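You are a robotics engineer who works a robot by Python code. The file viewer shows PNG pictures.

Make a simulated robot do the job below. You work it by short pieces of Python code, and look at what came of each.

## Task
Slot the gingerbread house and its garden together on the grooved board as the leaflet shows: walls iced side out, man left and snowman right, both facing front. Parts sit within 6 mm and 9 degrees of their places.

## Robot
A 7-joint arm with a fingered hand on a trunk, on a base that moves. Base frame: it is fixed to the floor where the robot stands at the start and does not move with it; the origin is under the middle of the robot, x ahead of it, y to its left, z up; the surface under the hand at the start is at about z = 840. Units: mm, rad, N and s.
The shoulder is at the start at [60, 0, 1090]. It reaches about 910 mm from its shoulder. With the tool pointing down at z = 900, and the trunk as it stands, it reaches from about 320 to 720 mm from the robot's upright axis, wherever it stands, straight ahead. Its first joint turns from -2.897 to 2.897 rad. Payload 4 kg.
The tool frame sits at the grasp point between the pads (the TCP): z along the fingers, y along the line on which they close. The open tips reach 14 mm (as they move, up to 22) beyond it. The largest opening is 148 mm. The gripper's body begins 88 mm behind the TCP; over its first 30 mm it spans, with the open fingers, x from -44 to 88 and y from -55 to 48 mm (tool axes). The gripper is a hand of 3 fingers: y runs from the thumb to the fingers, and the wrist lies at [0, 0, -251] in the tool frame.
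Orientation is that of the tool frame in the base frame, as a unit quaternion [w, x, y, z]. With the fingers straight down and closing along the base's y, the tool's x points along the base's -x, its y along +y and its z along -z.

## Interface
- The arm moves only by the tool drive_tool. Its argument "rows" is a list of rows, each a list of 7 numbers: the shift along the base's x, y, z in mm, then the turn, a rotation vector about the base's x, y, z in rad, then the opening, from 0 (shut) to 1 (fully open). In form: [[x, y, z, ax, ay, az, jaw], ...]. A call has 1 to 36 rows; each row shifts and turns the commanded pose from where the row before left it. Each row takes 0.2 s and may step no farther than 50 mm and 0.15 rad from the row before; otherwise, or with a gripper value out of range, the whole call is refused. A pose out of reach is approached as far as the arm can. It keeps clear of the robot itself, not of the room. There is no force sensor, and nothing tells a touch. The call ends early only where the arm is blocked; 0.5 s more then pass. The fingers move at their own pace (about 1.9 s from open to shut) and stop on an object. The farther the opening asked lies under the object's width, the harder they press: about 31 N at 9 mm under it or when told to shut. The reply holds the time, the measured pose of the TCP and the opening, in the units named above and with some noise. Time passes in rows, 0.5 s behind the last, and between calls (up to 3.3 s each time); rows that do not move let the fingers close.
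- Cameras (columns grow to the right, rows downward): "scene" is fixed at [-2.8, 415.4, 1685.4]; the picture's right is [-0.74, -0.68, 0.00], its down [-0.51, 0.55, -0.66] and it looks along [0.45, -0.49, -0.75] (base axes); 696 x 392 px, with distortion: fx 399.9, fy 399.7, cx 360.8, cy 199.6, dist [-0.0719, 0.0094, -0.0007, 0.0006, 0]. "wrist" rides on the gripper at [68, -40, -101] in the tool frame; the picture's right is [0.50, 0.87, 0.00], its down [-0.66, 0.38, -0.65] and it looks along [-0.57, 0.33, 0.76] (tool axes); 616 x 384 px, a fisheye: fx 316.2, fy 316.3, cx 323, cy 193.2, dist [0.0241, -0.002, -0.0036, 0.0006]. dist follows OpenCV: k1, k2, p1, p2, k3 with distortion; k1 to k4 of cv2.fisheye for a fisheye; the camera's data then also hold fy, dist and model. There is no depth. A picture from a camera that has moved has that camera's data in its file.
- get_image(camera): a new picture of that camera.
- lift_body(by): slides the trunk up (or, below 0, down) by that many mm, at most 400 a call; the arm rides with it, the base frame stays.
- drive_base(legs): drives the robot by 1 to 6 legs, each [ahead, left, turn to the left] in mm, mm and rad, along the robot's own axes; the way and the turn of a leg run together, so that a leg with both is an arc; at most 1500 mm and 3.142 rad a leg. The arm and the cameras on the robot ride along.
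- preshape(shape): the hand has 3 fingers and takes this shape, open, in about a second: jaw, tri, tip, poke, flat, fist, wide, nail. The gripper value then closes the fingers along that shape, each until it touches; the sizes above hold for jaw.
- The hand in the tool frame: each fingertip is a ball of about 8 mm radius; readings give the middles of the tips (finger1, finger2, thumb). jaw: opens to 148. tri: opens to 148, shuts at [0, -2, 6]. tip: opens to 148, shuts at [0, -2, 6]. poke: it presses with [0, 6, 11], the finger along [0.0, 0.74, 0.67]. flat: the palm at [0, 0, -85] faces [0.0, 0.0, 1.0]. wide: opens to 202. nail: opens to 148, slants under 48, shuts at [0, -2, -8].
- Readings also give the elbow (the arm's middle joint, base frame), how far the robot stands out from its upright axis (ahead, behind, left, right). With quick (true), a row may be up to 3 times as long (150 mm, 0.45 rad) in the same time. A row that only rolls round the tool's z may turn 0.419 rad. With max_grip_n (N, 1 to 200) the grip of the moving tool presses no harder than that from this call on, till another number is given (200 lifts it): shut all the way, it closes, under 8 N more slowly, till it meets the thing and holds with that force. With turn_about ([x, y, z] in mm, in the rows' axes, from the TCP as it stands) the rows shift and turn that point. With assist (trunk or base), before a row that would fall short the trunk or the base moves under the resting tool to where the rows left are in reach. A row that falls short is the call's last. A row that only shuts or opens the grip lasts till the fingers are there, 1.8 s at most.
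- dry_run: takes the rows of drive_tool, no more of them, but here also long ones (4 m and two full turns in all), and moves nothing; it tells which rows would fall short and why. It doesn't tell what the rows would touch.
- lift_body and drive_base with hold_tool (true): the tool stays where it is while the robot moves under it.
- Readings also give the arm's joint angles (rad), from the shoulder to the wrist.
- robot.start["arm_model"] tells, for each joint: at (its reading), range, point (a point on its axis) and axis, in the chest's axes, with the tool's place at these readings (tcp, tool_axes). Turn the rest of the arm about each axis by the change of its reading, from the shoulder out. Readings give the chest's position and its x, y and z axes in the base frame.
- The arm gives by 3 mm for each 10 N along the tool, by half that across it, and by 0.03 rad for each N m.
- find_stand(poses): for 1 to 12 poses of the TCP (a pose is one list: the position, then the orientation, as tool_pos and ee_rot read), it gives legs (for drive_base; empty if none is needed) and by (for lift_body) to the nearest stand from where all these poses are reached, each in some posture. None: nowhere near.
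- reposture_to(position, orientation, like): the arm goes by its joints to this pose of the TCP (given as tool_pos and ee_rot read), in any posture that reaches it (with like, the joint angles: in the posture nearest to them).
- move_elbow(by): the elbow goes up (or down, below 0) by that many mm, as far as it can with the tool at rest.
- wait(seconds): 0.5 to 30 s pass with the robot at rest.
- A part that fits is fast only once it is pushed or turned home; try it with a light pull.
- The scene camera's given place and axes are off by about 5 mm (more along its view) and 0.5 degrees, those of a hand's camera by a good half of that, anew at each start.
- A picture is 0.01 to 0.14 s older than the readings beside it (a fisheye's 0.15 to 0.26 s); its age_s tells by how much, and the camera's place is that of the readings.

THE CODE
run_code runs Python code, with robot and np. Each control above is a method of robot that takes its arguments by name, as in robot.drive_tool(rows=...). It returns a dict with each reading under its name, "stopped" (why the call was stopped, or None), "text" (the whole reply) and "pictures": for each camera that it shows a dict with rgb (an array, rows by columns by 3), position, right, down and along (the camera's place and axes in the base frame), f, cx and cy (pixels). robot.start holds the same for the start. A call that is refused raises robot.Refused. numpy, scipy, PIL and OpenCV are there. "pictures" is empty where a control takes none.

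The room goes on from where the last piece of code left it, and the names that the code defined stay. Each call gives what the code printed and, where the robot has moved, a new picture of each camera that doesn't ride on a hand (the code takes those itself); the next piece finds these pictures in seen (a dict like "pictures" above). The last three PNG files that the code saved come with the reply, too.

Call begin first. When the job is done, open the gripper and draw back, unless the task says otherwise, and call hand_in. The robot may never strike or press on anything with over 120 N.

Request:
begin()

```text
The code runs in /workdir/runs/start0.
clock: 0.0
tool_pos: [294.4, -264.2, 1168.8]
ee_rot: [0.0, 0.0, 1.0, -0.001]
grip_width: 148.1
shape: jaw
fingertips: [[70.9, 40.9, 5.9], [-71.4, 40.9, 5.8], [-0.1, -81.4, 5.7]]
joint angles: [-0.806, -0.333, -1.346, 1.731, -0.325, 1.492, -2.07]
elbow: [17.1, -99.6, 1411.7]
trunk travel left (down, up): [-525.0, 65.0]
robot x, y, heading: [-2.9, 3.5, 0.0]
stands out: [378.0, 285.0, 296.0, 355.0]
chest position: [-0.4, -0.6, 1090.9]
chest axes: [[1.0, 0.0, 0.0], [0.0, 1.0, 0.0], [0.0, 0.0, 1.0]]
at 0 s; pictures: scene
```

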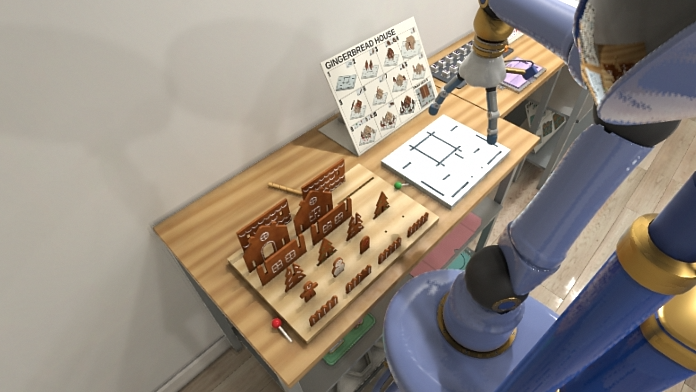

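```python
import json
from PIL import Image
s=robot.start
for k,v in s.items():
    if k!='pictures': print(k, v)
print(s['pictures'].keys())
for k,v in s['pictures']['scene'].items():
    if k!='rgb': print(k,v)
r=robot.get_image(camera='wrist')
print(r['text'])
p=r['pictures']['wrist']
for k,v in p.items():
    if k!='rgb': print(k,v)
Image.fromarray(p['rgb']).resize((1232,768),Image.LANCZOS).save('w.png')
Image.fromarray(s['pictures']['scene']['rgb']).resize((696*3,392*3),Image.LANCZOS).save('s.png')
```

```text
stopped None
text clock: 0.0
tool_pos: [294.4, -264.2, 1168.8]
ee_rot: [0.0, 0.0, 1.0, -0.001]
grip_width: 148.1
shape: jaw
fingertips: [[70.9, 40.9, 5.9], [-71.4, 40.9, 5.8], [-0.1, -81.4, 5.7]]
joint angles: [-0.806, -0.333, -1.346, 1.731, -0.325, 1.492, -2.07]
elbow: [17.1, -99.6, 1411.7]
trunk travel left (down, up): [-525.0, 65.0]
robot x, y, heading: [-2.9, 3.5, 0.0]
stands out: [378.0, 285.0, 296.0, 355.0]
chest position: [-0.4, -0.6, 1090.9]
chest axes: [[1.0, 0.0, 0.0], [0.0, 1.0, 0.0], [0.0, 0.0, 1.0]]
clock 0.0
tool_pos [294.4, -264.2, 1168.8]
ee_rot [0.0, 0.0, 1.0, -0.001]
grip_width 148.1
shape jaw
fingertips [[70.9, 40.9, 5.9], [-71.4, 40.9, 5.8], [-0.1, -81.4, 5.7]]
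joint angles [-0.806, -0.333, -1.346, 1.731, -0.325, 1.492, -2.07]
elbow [17.1, -99.6, 1411.7]
trunk travel left (down, up) [-525.0, 65.0]
robot x, y, heading [-2.9, 3.5, 0.0]
stands out [378.0, 285.0, 296.0, 355.0]
chest position [-0.4, -0.6, 1090.9]
chest axes [[1.0, 0.0, 0.0], [0.0, 1.0, 0.0], [0.0, 0.0, 1.0]]
arm_model {'at': [-0.80704, -0.33301, -1.34513, 1.73137, -0.32533, 1.49173, -2.06944], 'range': [[-2.86234, 2.86234], [-1.46608, 2.05949], [-2.56563, 2.56563], [0.03491, 2.56563], [-2.86234, 2.86234], [-2.00713, 2.00713], [-3.00197, 3.00197]], 'point': [[60.0, 0.0, -161.7], [60.0, 0.0, 0.2], [37.2, -23.8, 95.6], [15.0, -98.5, 321.0], [102.4, -159.4, 347.3], [294.9, -264.3, 329.9], [294.9, -264.3, 259.9]], 'axis': [[0.0, 0.0, -1.0], [-0.7222, 0.6917, 0.0], [-0.2261, -0.2361, 0.9451], [0.4755, 0.82, 0.3186], [0.8754, -0.4769, -0.079], [0.4784, 0.8781, 0.0], [0.0001, 0.0, -1.0]], 'slides': [False, False, False, False, False, False, False], 'tcp': [294.9, -264.3, 79.2], 'tool_axes': [[-1.0, 0.0002, -0.0001], [0.0002, 1.0, 0.0], [0.0001, 0.0, -1.0]]}
dict_keys(['scene', 'wrist'])
position [  -2.8  415.4 1685.4]
right [-0.7352 -0.6778  0.    ]
down [-0.508   0.551  -0.6621]
along [ 0.4488 -0.4868 -0.7494]
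f 399.9
cx 360.8
cy 199.6
fy 399.7
dist [-0.0719  0.0094 -0.0007  0.0006  0.    ]
model radial
age_s 0.035
taken
position [ 226.4 -304.4 1268.9]
right [-0.4989  0.8666  0.001 ]
down [0.6559 0.3768 0.6542]
along [ 0.5665  0.3271 -0.7564]
f 316.2
cx 323.0
cy 193.2
fy 316.3
dist [ 0.0241 -0.002  -0.0036  0.0006]
model fisheye
age_s 0.215
at 0 s; pictures: w.png
```

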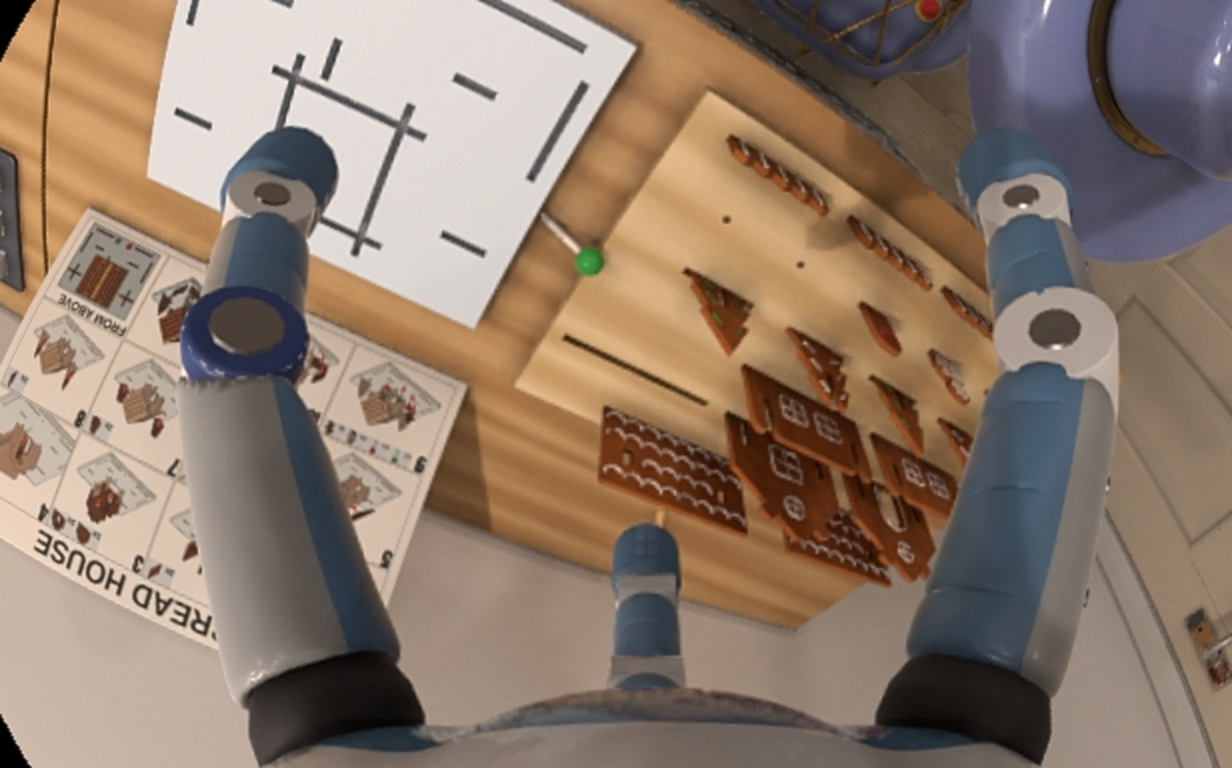

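View /workdir/runs/start0/s.png

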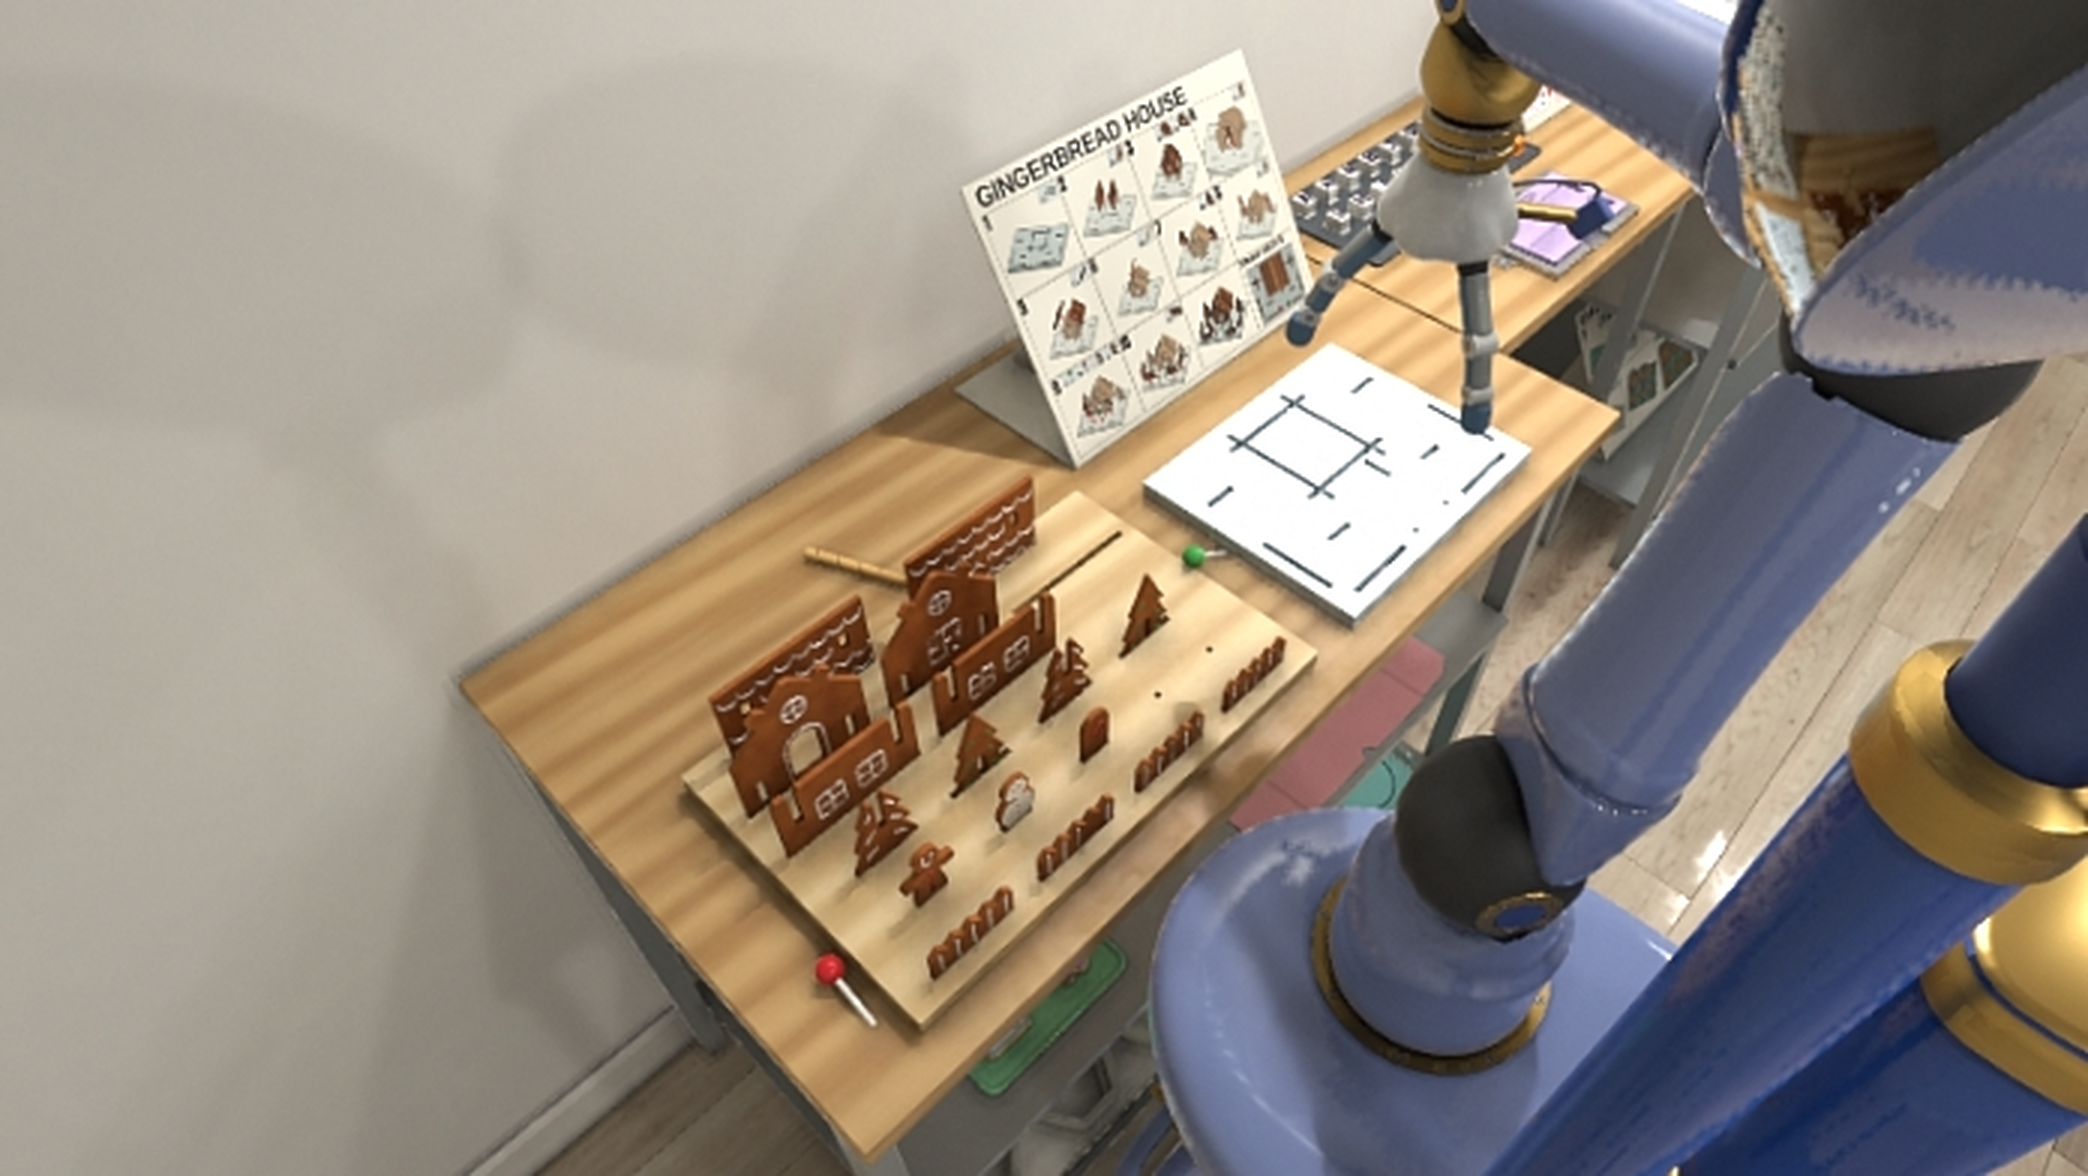

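```python
lib = r'''
import numpy as np, cv2, pickle, os
from PIL import Image, ImageDraw
from scipy.spatial.transform import Rotation as Rot
from scipy.optimize import least_squares
np.set_printoptions(precision=2, suppress=True, linewidth=150)
def q2R(q): return Rot.from_quat([q[1],q[2],q[3],q[0]]).as_matrix()
def R2q(R):
    q=Rot.from_matrix(R).as_quat(); return [float(q[3]),float(q[0]),float(q[1]),float(q[2])]
def Rv(v): return Rot.from_rotvec(np.array(v,float)).as_matrix()
def Rz(a): return Rv([0,0,a])
def camR(c): return np.array([c['right'],c['down'],c['along']],float).T
def Kof(c): return np.array([[c['f'],0,c['cx']],[0,c['fy'],c['cy']],[0,0,1.]])
def proj(c,P):
    P=np.atleast_2d(np.array(P,float)); X=(P-np.array(c['position']))@camR(c)
    d=np.array(c['dist'],float)
    if c['model']=='fisheye':
        r=np.hypot(X[:,0],X[:,1])+1e-12; th=np.arctan2(r,X[:,2])
        td=th*(1+d[0]*th**2+d[1]*th**4+d[2]*th**6+d[3]*th**8)
        return np.c_[c['f']*td*X[:,0]/r+c['cx'], c['fy']*td*X[:,1]/r+c['cy']]
    x=X[:,0]/X[:,2]; y=X[:,1]/X[:,2]; r2=x*x+y*y
    k=1+d[0]*r2+d[1]*r2**2+d[4]*r2**3
    xd=x*k+2*d[2]*x*y+d[3]*(r2+2*x*x); yd=y*k+d[2]*(r2+2*y*y)+2*d[3]*x*y
    return np.c_[c['f']*xd+c['cx'],c['fy']*yd+c['cy']]
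def rays(c,uv):
    uv=np.atleast_2d(np.array(uv,float)); d=np.array(c['dist'],float)
    if c['model']=='fisheye':
        x=(uv[:,0]-c['cx'])/c['f']; y=(uv[:,1]-c['cy'])/c['fy']; td=np.hypot(x,y)+1e-12; th=td.copy()
        for i in range(20): th=td/(1+d[0]*th**2+d[1]*th**4+d[2]*th**6+d[3]*th**8)
        v=np.c_[np.sin(th)*x/td,np.sin(th)*y/td,np.cos(th)]
    else:
        n=cv2.undistortPoints(uv.reshape(-1,1,2),Kof(c),d).reshape(-1,2); v=np.c_[n,np.ones(len(n))]
        v/=np.linalg.norm(v,axis=1)[:,None]
    return v@camR(c).T
def hit(c,uv,z=None,p0=None,n=None):
    v=rays(c,uv); o=np.array(c['position'],float)
    if z is not None: p0=np.array([0,0,z]); n=np.array([0,0,1.])
    t=((np.array(p0)-o)@n)/(v@n); return o+v*t[:,None]
def tri(obs):
    A=np.zeros((3,3)); b=np.zeros(3)
    for c,uv in obs:
        v=rays(c,uv)[0]; M=np.eye(3)-np.outer(v,v); A+=M; b+=M@np.array(c['position'])
    P=np.linalg.solve(A,b)
    return P,[float(np.round(np.linalg.norm(proj(c,P)[0]-uv),2)) for c,uv in obs]
def ortho(c,o,ex,ey,xr,yr,s=3,interp=cv2.INTER_CUBIC):
    """picture of a plane: columns along ex, rows along ey; s px per mm"""
    xs=np.arange(xr[0],xr[1],1/s); ys=np.arange(yr[0],yr[1],1/s)
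    X,Y=np.meshgrid(xs,ys); P=np.array(o,float)+X.reshape(-1,1)*np.array(ex)+Y.reshape(-1,1)*np.array(ey)
    uv=proj(c,P).astype(np.float32)
    return cv2.remap(np.ascontiguousarray(c['rgb']),uv[:,0].reshape(X.shape),uv[:,1].reshape(X.shape),interp)
def grid(im,xr,yr,s,step=10,col=(0,255,255),lab=1,alpha=0.35):
    im=np.ascontiguousarray(im); ov=im.copy()
    for x in np.arange(np.ceil(xr[0]/step)*step,xr[1],step):
        u=int(round((x-xr[0])*s)); cv2.line(ov,(u,0),(u,im.shape[0]),col,1)
    for y in np.arange(np.ceil(yr[0]/step)*step,yr[1],step):
        v=int(round((y-yr[0])*s)); cv2.line(ov,(0,v),(im.shape[1],v),col,1)
    im=cv2.addWeighted(ov,alpha,im,1-alpha,0)
    for x in np.arange(np.ceil(xr[0]/step/lab)*step*lab,xr[1],step*lab):
        u=int(round((x-xr[0])*s)); cv2.putText(im,'%d'%x,(u+2,12),0,0.4,(0,0,255),1,cv2.LINE_AA)
    for y in np.arange(np.ceil(yr[0]/step/lab)*step*lab,yr[1],step*lab):
        v=int(round((y-yr[0])*s)); cv2.putText(im,'%d'%y,(2,v-2),0,0.4,(0,0,255),1,cv2.LINE_AA)
    return im
def save(im,name,k=1):
    I=Image.fromarray(np.ascontiguousarray(im))
    if k!=1: I=I.resize((int(I.width*k),int(I.height*k)),Image.BICUBIC)
    I.save(name)
def crop(c,u0,v0,u1,v1,k=6,step=10,g=True):
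    rgb=c['rgb'] if isinstance(c,dict) else c
    xs=np.arange(u0,u1,1/k); ys=np.arange(v0,v1,1/k); X,Y=np.meshgrid(xs,ys)
    im=cv2.remap(np.ascontiguousarray(rgb),X.astype(np.float32),Y.astype(np.float32),cv2.INTER_CUBIC)
    return grid(im,(u0,u1),(v0,v1),k,step,alpha=0.25) if g else im
'''
open('lib.py','w').write(lib); exec(lib)
sc=robot.start['pictures']['scene']
for n,uv in dict(b1=(1331,343),b2=(1531,452),b3=(1353,612),b4=(1143,484),r1=(1078,491),r2=(1317,652),r3=(922,1020),r4=(681,775),t1=(460,682),t2=(863,1156),t3=(1620,413),l1=(1076,468),red=(829,969),green=(1194,556),w=(808,554)).items():
    print(n, hit(sc,(np.array(uv)-1)/3,z=850 if n[0] in 'br' and n!='red' else 840))
w0=robot.start['pictures']['wrist']
print(tri([(sc,(np.array((1194,556))-1)/3),(p,(np.array((590,261))-.5)/2)]))
print(tri([(sc,(np.array((1353,612))-1)/3),(p,(np.array((636,45))-.5)/2)]))
print(tri([(sc,(np.array((1143,484))-1)/3),(p,(np.array((474,327))-.5)/2)]))
print(tri([(sc,(np.array((963,186))-1)/3),(p,(np.array((384,606))-.5)/2)]))
print(tri([(sc,(np.array((1076,465))-1)/3),(p,(np.array((467,384))-.5)/2)]))
```

```text
b1 [[ 555.61 -611.78  850.  ]]
b2 [[ 291.4  -600.19  850.  ]]
b3 [[ 304.15 -284.98  850.  ]]
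b4 [[ 559.49 -283.87  850.  ]]
r1 [[ 601.03 -231.49  850.  ]]
r2 [[ 301.05 -223.29  850.  ]]
r3 [[310.33 246.2  850.  ]]
r4 [[611.49 242.2  850.  ]]
t1 [[850.51 321.5  840.  ]]
t2 [[272.75 336.49 840.  ]]
t3 [[ 253.18 -740.66  840.  ]]
l1 [[ 633.48 -263.36  840.  ]]
red [[393.82 265.09 840.  ]]
green [[ 462.97 -248.43  840.  ]]
w [[741.86   4.8  840.  ]]
(array([ 445.52, -226.26,  867.18]), [0.76, 1.47])
(array([ 295.2 , -272.94,  864.59]), [1.29, 2.72])
(array([ 555.09, -280.29,  852.7 ]), [0.69, 1.28])
(array([ 784.13, -276.79, 1047.55]), [16.26, 24.77])
(array([ 631.27, -263.55,  840.6 ]), [1.26, 2.14])
at 0 s; pictures: none, as the robot has not moved
```

```python
lib2 = r'''
CAM_P=np.array([68,-40,-101.]); 
ST={'r':None,'jaw':1.0}
PICS=[]
def rd():
    r=robot.get_image(camera='wrist'); ST['r']=r; return r
def pose(r=None):
    r=r or ST['r']; return np.array(r['tool_pos'],float), q2R(r['ee_rot'])
def mkrows(p0,R0,p1,R1,jaw,step=40,astep=0.12,n=None):
    d=np.array(p1,float)-p0; a=Rot.from_matrix(R1@R0.T).as_rotvec()
    n=n or int(max(1,np.ceil(np.linalg.norm(d)/step),np.ceil(np.linalg.norm(a)/astep)))
    return [[float(x) for x in list(d/n)+list(a/n)]+[float(jaw)] for i in range(n)]
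def brief(r):
    p,R=pose(r)
    print('t=%.0f'%r['clock'],'pos',p,'w',r['grip_width'],'q',np.array(r['joint angles']),'STOP: '+str(r['stopped']) if r['stopped'] else '')
'''
open('lib2.py','w').write(lib2); exec(lib2)
r=robot.get_image(camera='wrist'); print(r.keys())
p0,R0=pose(robot.start)
print(R0.T@camR(w0), R0.T@(np.array(w0['position'])-p0))
CAM_R=R0.T@camR(w0)
def lookpose(cpos,target,updir):
    z=np.array(target,float)-cpos; z/=np.linalg.norm(z)
    y=-np.array(updir,float); y-=z*(y@z); y/=np.linalg.norm(y); x=np.cross(y,z)
    R=np.c_[x,y,z]@CAM_R.T; R=Rot.from_matrix(R).as_matrix()
    return np.array(cpos)-R@CAM_P,R
p1,R1=lookpose(np.array([440,-450,1130.]),[680,-450,960],[0,0,-1])
print(p1,R1)
rows=mkrows(p0,R0,p1,R1,1)
d=robot.dry_run(rows=rows); print(d)
```

```text
dict_keys(['stopped', 'text', 'taken', 'pictures'])
[[ 0.5  -0.66 -0.57]
 [ 0.87  0.38  0.33]
 [-0.   -0.65  0.76]] [  68.    -40.4  -100.02]
[ 540.67 -449.54 1050.69] [[-0.84  0.49  0.24]
 [ 0.5   0.87 -0.  ]
 [-0.21  0.12 -0.97]]
{'stopped': None, 'text': 'every row is in reach\nfingertips at the last pose, as now bent (base frame): [[503.0, -379.0, 1036.0], [623.0, -450.0, 1065.0], [503.0, -521.0, 1036.0]]', 'every row is in reach': '', 'fingertips at the last pose, as now bent (base frame)': [[503.0, -379.0, 1036.0], [623.0, -450.0, 1065.0], [503.0, -521.0, 1036.0]], 'pictures': {}}
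at 0 s; pictures: scene
```

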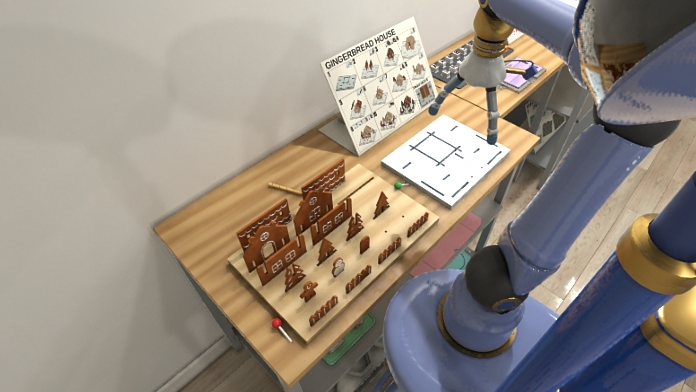

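```python
print(hit(sc,(np.array((963,186))-1)/3,p0=[0,-263,0],n=np.array([0,1.,0])))
lib3 = r'''
def rd():
    r=robot.wait(seconds=0.5); ST['r']=r; return r
def drive(rows,**kw):
    for i in range(0,len(rows),36):
        r=robot.drive_tool(rows=rows[i:i+36],**kw); ST['r']=r; ST['jaw']=rows[min(i+35,len(rows)-1)][6]
        if r['stopped']: print('STOPPED',r['stopped']); break
    return r
def go(p1,R1=None,jaw=None,step=40,astep=0.12,check=True,q=False,**kw):
    p0,R0=pose()
    if R1 is None: R1=R0
    if jaw is None: jaw=ST['jaw']
    rows=mkrows(p0,R0,p1,R1,jaw,step,astep)
    if check:
        d=robot.dry_run(rows=rows if len(rows)<=36 else mkrows(p0,R0,p1,R1,jaw,n=36))
        if 'every row is in reach' not in d['text']:
            raise RuntimeError(d['text'])
    r=drive(rows,**kw)
    if not q: brief(r)
    return r
def snap(name=None,k=2,rot=False):
    c=robot.get_image(camera='wrist')['pictures']['wrist']; c=dict(c); PICS.append(c); c['id']=len(PICS)-1
    if name:
        im=c['rgb'][::-1,::-1] if rot else c['rgb']; save(im,name,k)
    return c
'''
open('lib3.py','w').write(lib3); exec(lib3)
ST['r']=robot.start
go(p1,R1)
rd(); c=snap('w.png',2,True); print(c['id'],c['position'])
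```

```text
[[ 775.96 -263.   1108.22]]
t=2 pos [ 539.  -448.9 1050.4] w 148.1 q [-2.04 -1.06 -2.15  0.66 -0.69  1.46 -1.61] 
0 [ 438.7 -449.5 1128.5]
at 3 s; pictures: scene, w.png
```

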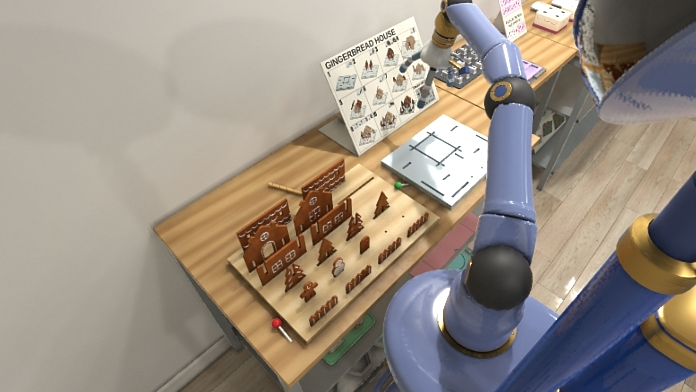

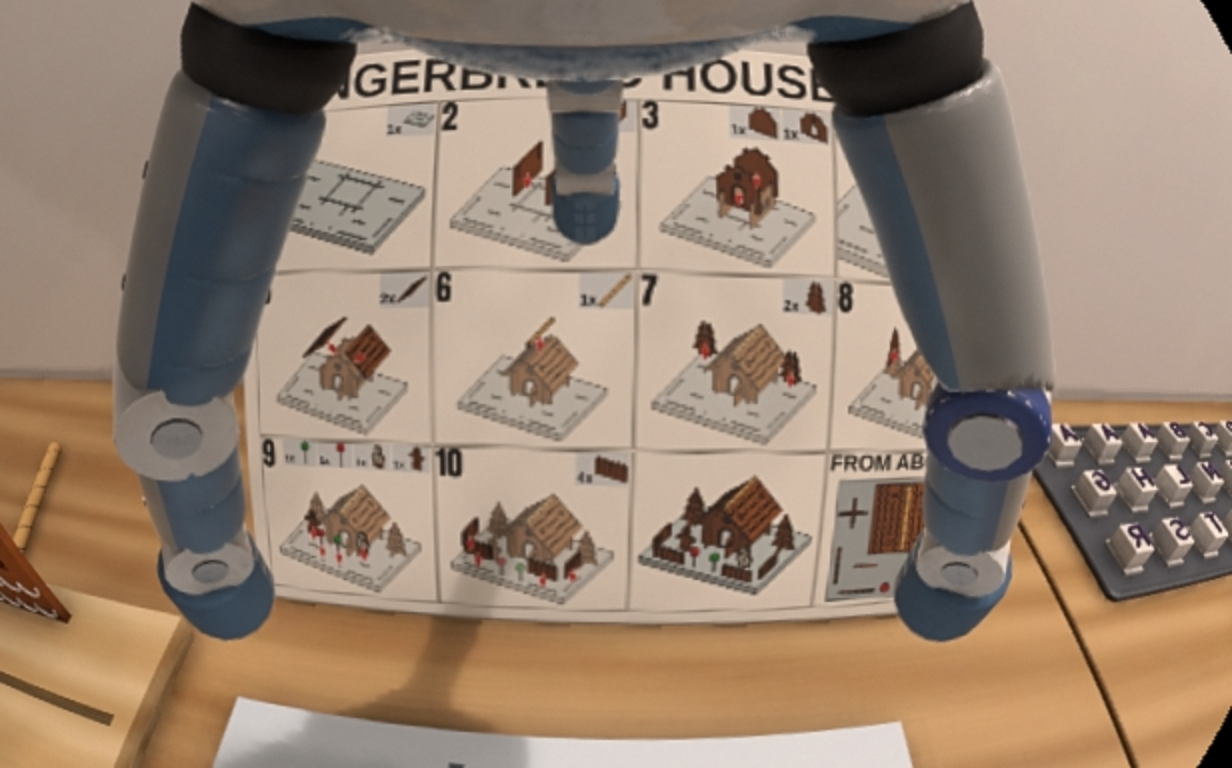

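```python
RD=np.diag([-1.,1,-1])
go([400,-280,1170],RD)
poses=[[x,y,z]+R2q(Rz(a)@RD) for (x,y,z,a) in [(330,200,890,1.57),(590,170,960,1.57),(590,170,1080,1.57),(330,-190,880,1.57),(540,-440,960,1.57),(490,-560,920,1.57),(320,-540,880,1.57),(490,-440,1100,1.57)]]
print(robot.find_stand(poses=poses)['text'])
print(ST['r']['text'])
```

```text
t=5 pos [ 402.7 -281.5 1168.7] w 148.1 q [-1.6  -0.48 -1.87  1.41 -0.47  1.58 -1.88] 
legs: None
by: None
clock: 4.7
tool_pos: [402.7, -281.5, 1168.7]
ee_rot: [0.001, 0.002, 1.0, -0.003]
grip_width: 148.1
shape: jaw
fingertips: [[70.9, 40.9, 5.9], [-71.4, 40.9, 5.8], [-0.1, -81.4, 5.7]]
joint angles: [-1.6, -0.483, -1.873, 1.405, -0.466, 1.58, -1.88]
elbow: [99.8, -166.1, 1382.5]
joints allow a turn about the tool's z of: [5.061, -1.396]
trunk travel left (down, up): [-525.0, 65.0]
robot x, y, heading: [-2.9, 3.5, 0.0]
stands out: [485.0, 285.0, 296.0, 373.0]
chest position: [-0.2, -0.7, 1090.7]
chest axes: [[1.0, 0.0, -0.0002], [0.0, 1.0, 0.0001], [0.0002, -0.0001, 1.0]]
at 5 s; pictures: scene
```

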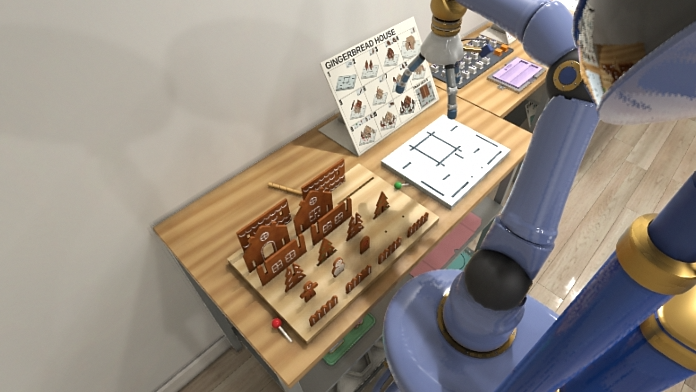

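```python
c0=snap()
r=robot.drive_base(legs=[[-4,-140,0]]); ST['r']=r; print(r['text'])
r=rd(); print(r['text'])
c=snap('w.png',2,True)
```

```text
clock: 6.4
tool_pos: [399.0, -424.1, 1168.7]
ee_rot: [-0.002, 0.003, 1.0, -0.001]
grip_width: 148.1
shape: jaw
fingertips: [[70.9, 40.9, 5.9], [-71.4, 40.9, 5.8], [-0.1, -81.4, 5.7]]
joint angles: [-1.607, -0.489, -1.876, 1.396, -0.466, 1.587, -1.88]
elbow: [98.8, -306.4, 1383.0]
trunk travel left (down, up): [-525.0, 65.0]
robot x, y, heading: [-2.7, -142.1, 0.003]
stands out: [485.0, 289.0, 295.0, 373.0]
chest position: [-3.2, -140.9, 1089.6]
chest axes: [[1.0, 0.0013, 0.0001], [-0.0013, 1.0, 0.0004], [-0.0001, -0.0004, 1.0]]
clock: 6.9
tool_pos: [399.3, -421.9, 1168.6]
ee_rot: [-0.002, 0.002, 1.0, -0.001]
grip_width: 148.1
shape: jaw
fingertips: [[70.9, 40.9, 5.9], [-71.4, 40.9, 5.8], [-0.1, -81.4, 5.7]]
joint angles: [-1.607, -0.487, -1.876, 1.396, -0.466, 1.587, -1.88]
elbow: [98.0, -307.5, 1383.9]
trunk travel left (down, up): [-525.0, 65.0]
robot x, y, heading: [-2.6, -141.8, 0.003]
stands out: [485.0, 289.0, 296.0, 373.0]
chest position: [-2.5, -141.0, 1090.0]
chest axes: [[1.0, 0.0014, 0.0], [-0.0014, 1.0, 0.0], [0.0, 0.0, 1.0]]
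at 7 s; pictures: scene, w.png
```

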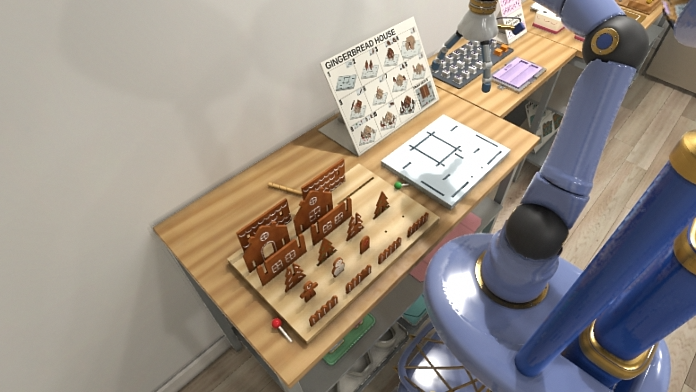

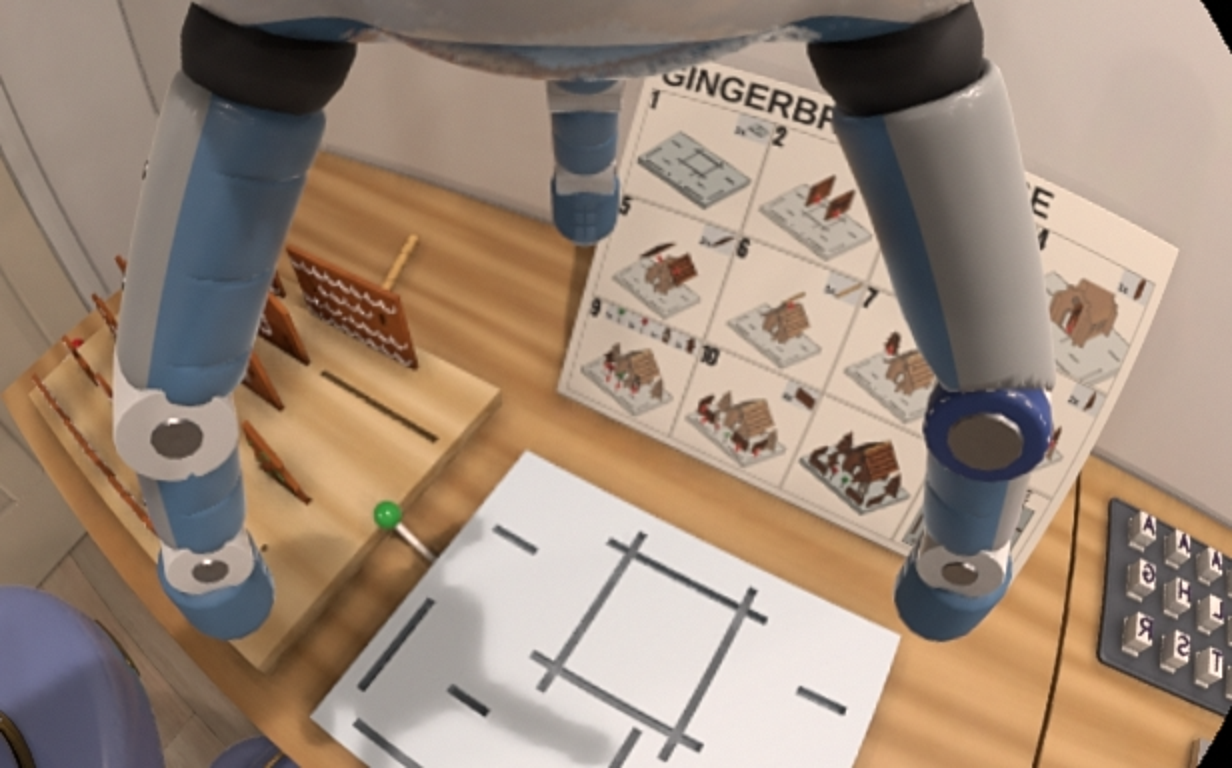

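```python
L0=np.array([631,-263,841.]); Lu=np.array([145,0,267.]); Lu/=np.linalg.norm(Lu); Lx=np.array([0,-1.,0]); Ln=np.cross(Lx,Lu)
print(Ln)
TIPS=np.array([[71,41,6],[-71,41,6],[0,-82,6.]])
def leafpose(a,b,D=215,pitch=0.2):
    T=L0+Lx*a+Lu*b; C=T+Ln*D
    look=-Ln*np.cos(pitch)+Lu*np.sin(pitch)
    p,R=lookpose(C,C+look,-Lu)
    tips=p+TIPS@R.T
    return p,R,((tips-L0)@Ln).min()-8,tips[:,2].min()
ims=[]
for a,b in [(340,70),(340,200)]:
    p,R,cl,zm=leafpose(a,b); print(p,cl,zm)
    print(robot.dry_run(rows=mkrows(*pose(),p,R,1))['text'])
save(grid(ortho(PICS[0],L0,Lx,-Lu,(-20,430),(-320,20),3),(-20,430),(-320,20),3,50),'o.png')
```

```text
[-0.88  0.    0.48]
[ 595.93 -602.54  961.36] 34.723186967020105 934.3146218075848
every row is in reach
fingertips at the last pose, as now bent (base frame): [[564.0, -532.0, 935.0], [668.0, -603.0, 1000.0], [564.0, -674.0, 935.0]]
[ 657.97 -602.54 1075.6 ] 34.72318696702141 1048.5553148028773
would fall short: row 8, 9 (row 8: the arm is stretched; short by 13.0 mm and 0.035 rad; no clear posture reaches the last pose from here; it does with the base 71.0 mm ahead and -71.0 to the left; it does with the tool turned by [-0.227, -0.454, -0.14] rad about the base axes; with assist the robot looks for a place from which the rows are in reach)
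fingertips at the last pose, as now bent (base frame): [[626.0, -532.0, 1049.0], [730.0, -603.0, 1115.0], [626.0, -674.0, 1050.0]]
at 7 s; pictures: scene, o.png
```

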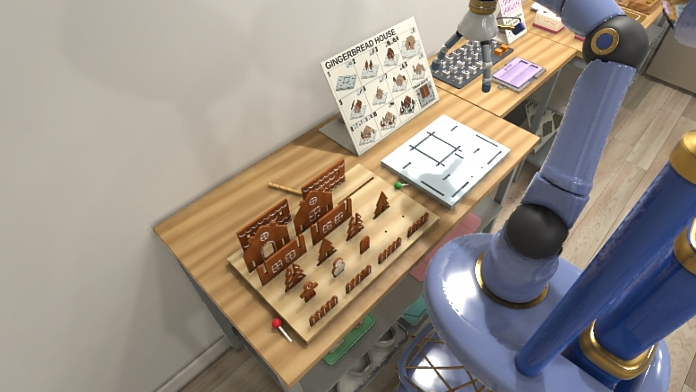

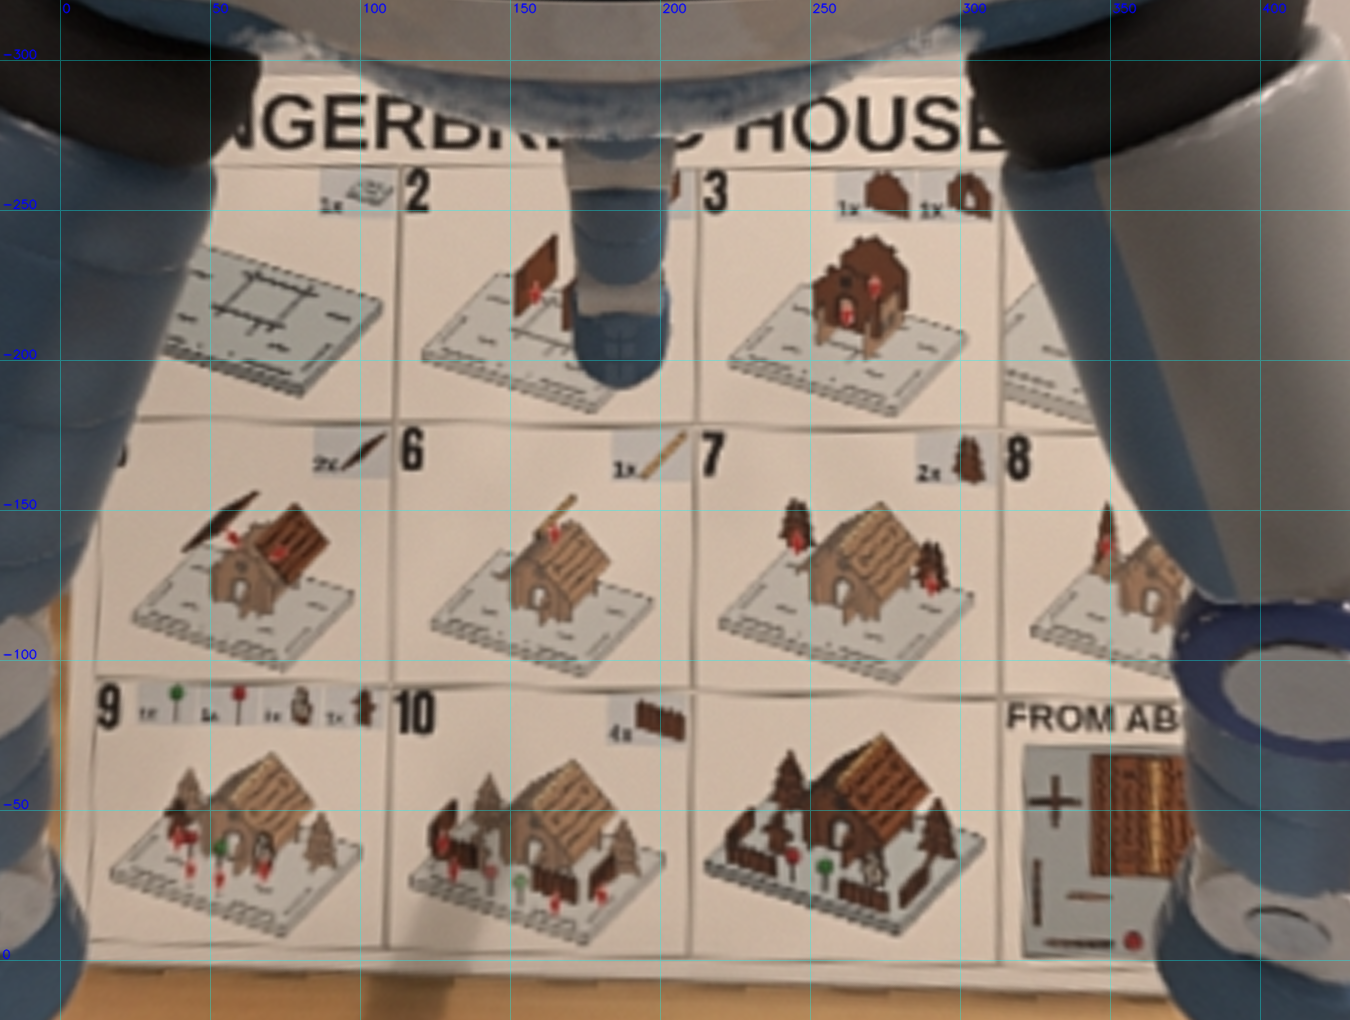

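```python
Rl=Rz(-0.035); Lx=Rl@np.array([0,-1.,0]); Lu=Rl@(np.array([145,0,267.])/np.hypot(145,267)); Ln=np.cross(Lx,Lu)
LV={}
for a,b in [(350,55),(340,140),(330,195)]:
    p,R,cl,zm=leafpose(a,b,D=212)
    try: go(p,R)
    except RuntimeError as e: print(e); continue
    rd(); c=snap(); LV[(a,b)]=c
    save(ortho(c,L0,Lx,-Lu,(a-120,a+90),(-b-90,-b+65),6),'l_%d_%d.png'%(a,b))
```

```text
t=10 pos [ 580.7 -611.4  947. ] w 148.1 q [-1.84 -1.16 -2.13  1.03 -0.64  0.86 -1.6 ] 
t=11 pos [ 620.6 -602.3 1020.2] w 148.1 q [-2.01 -1.16 -2.09  0.72 -0.63  1.09 -1.61] 
would fall short: row 2 (row 2: the arm is stretched; short by 6.0 mm and 0.0 rad; the last pose is in reach with the trunk moved by 50.0 mm; with assist the robot looks for a place from which the rows are in reach)
fingertips at the last pose, as now bent (base frame): [[616.0, -521.0, 1043.0], [718.0, -596.0, 1109.0], [610.0, -663.0, 1044.0]]
at 12 s; pictures: scene, l_350_55.png, l_340_140.png
```

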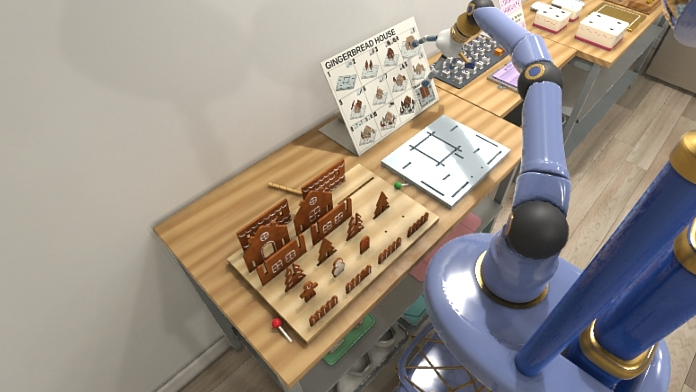

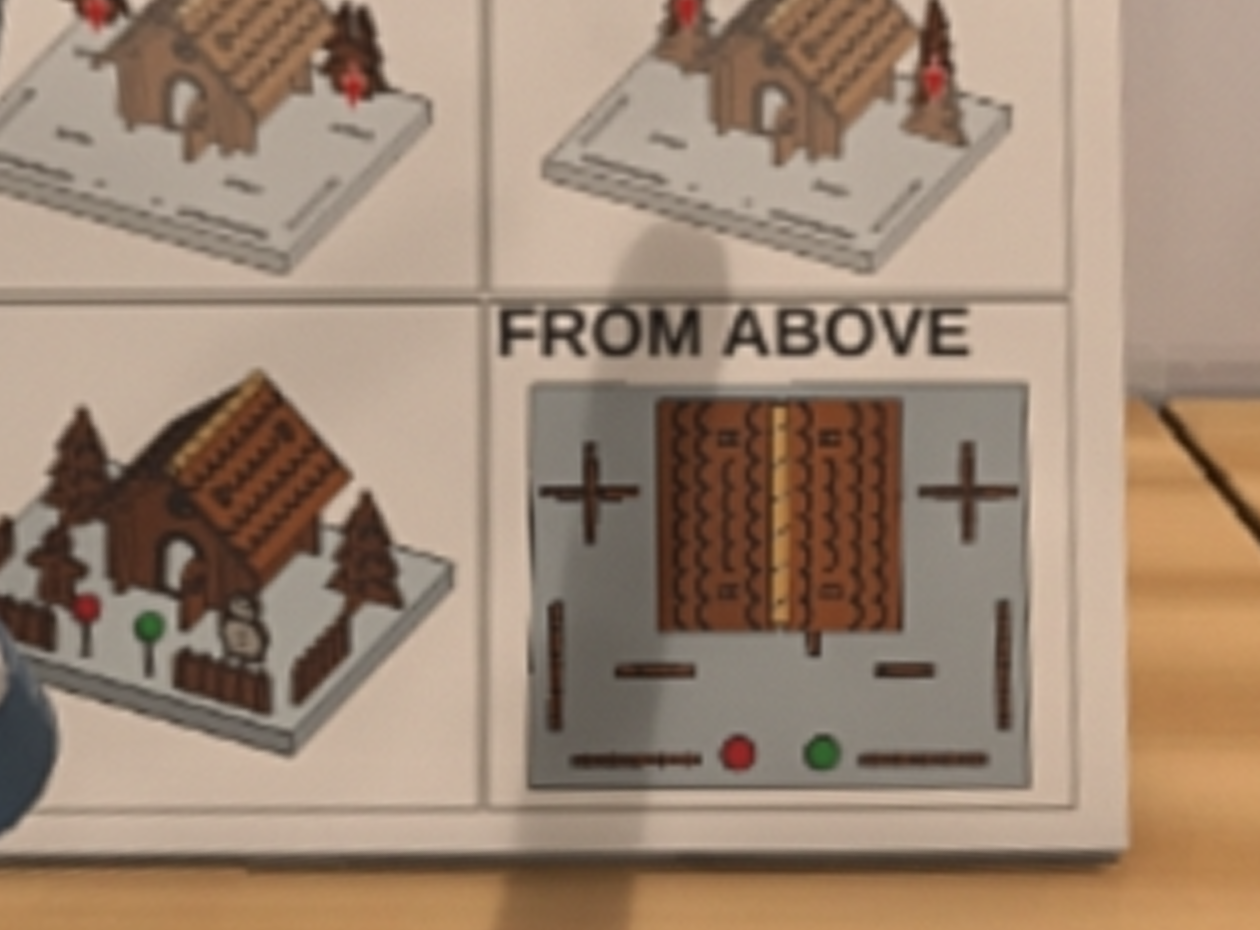

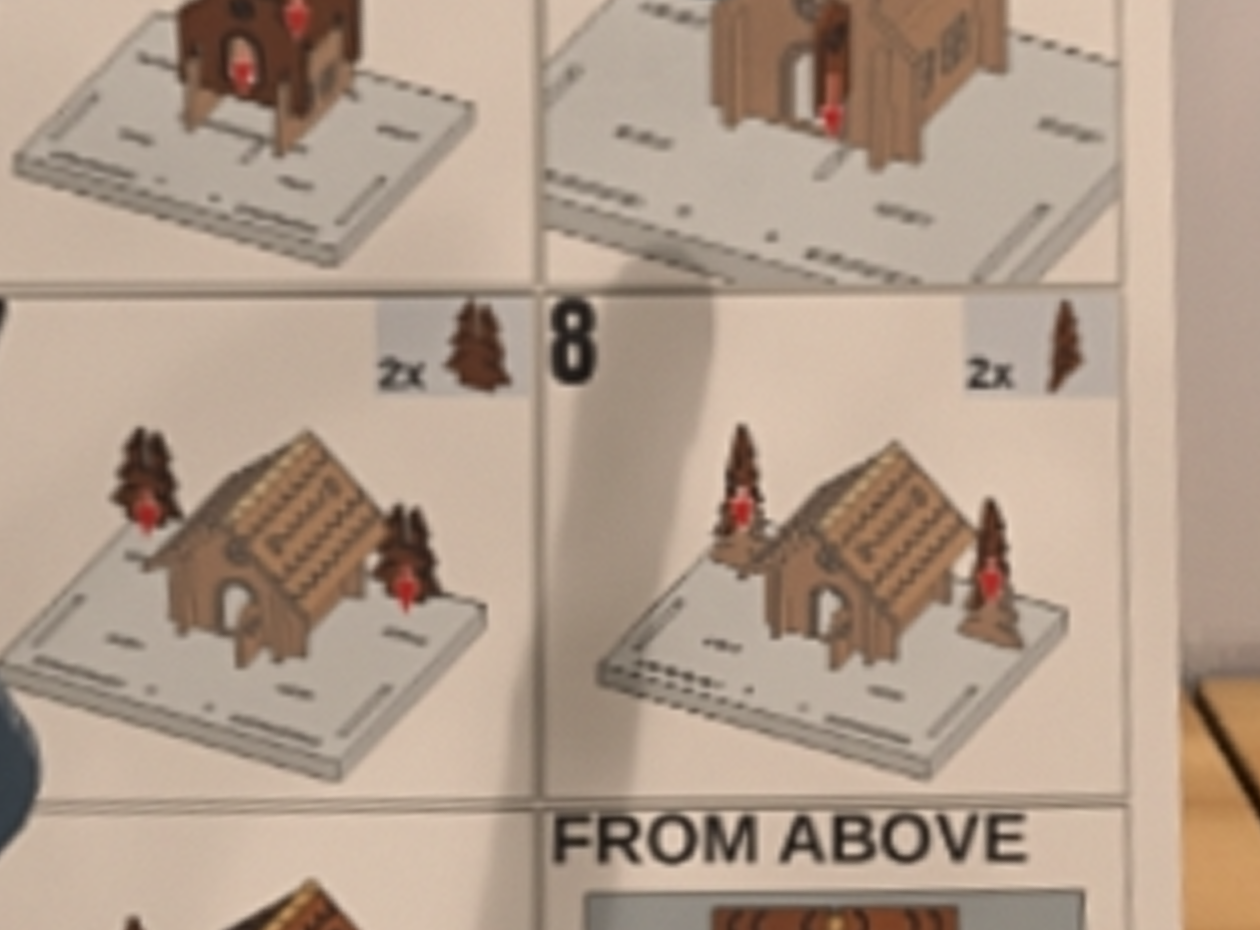

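```python
for a,b in [(290,190),(130,190),(110,70)]:
    p,R,cl,zm=leafpose(a,b,D=215)
    try: go(p,R)
    except RuntimeError as e: print(e); continue
    rd(); c=snap(); LV[(a,b)]=c
    save(ortho(c,L0,Lx,-Lu,(a-120,a+120),(-b-100,-b+70),6),'l_%d_%d.png'%(a,b))
```

```text
t=13 pos [ 642.  -553.  1066.3] w 148.1 q [-2.07 -1.03 -2.15  0.79 -0.57  1.08 -1.49] 
t=14 pos [ 649.2 -393.6 1068.3] w 148.1 q [-2.06 -0.74 -2.15  1.38 -0.59  0.78 -1.1 ] 
t=16 pos [ 592.5 -369.6  961.8] w 148.1 q [-1.98 -0.7  -2.25  1.79 -0.72  0.42 -0.95]
at 17 s; pictures: scene, l_290_190.png, l_130_190.png, l_110_70.png
```

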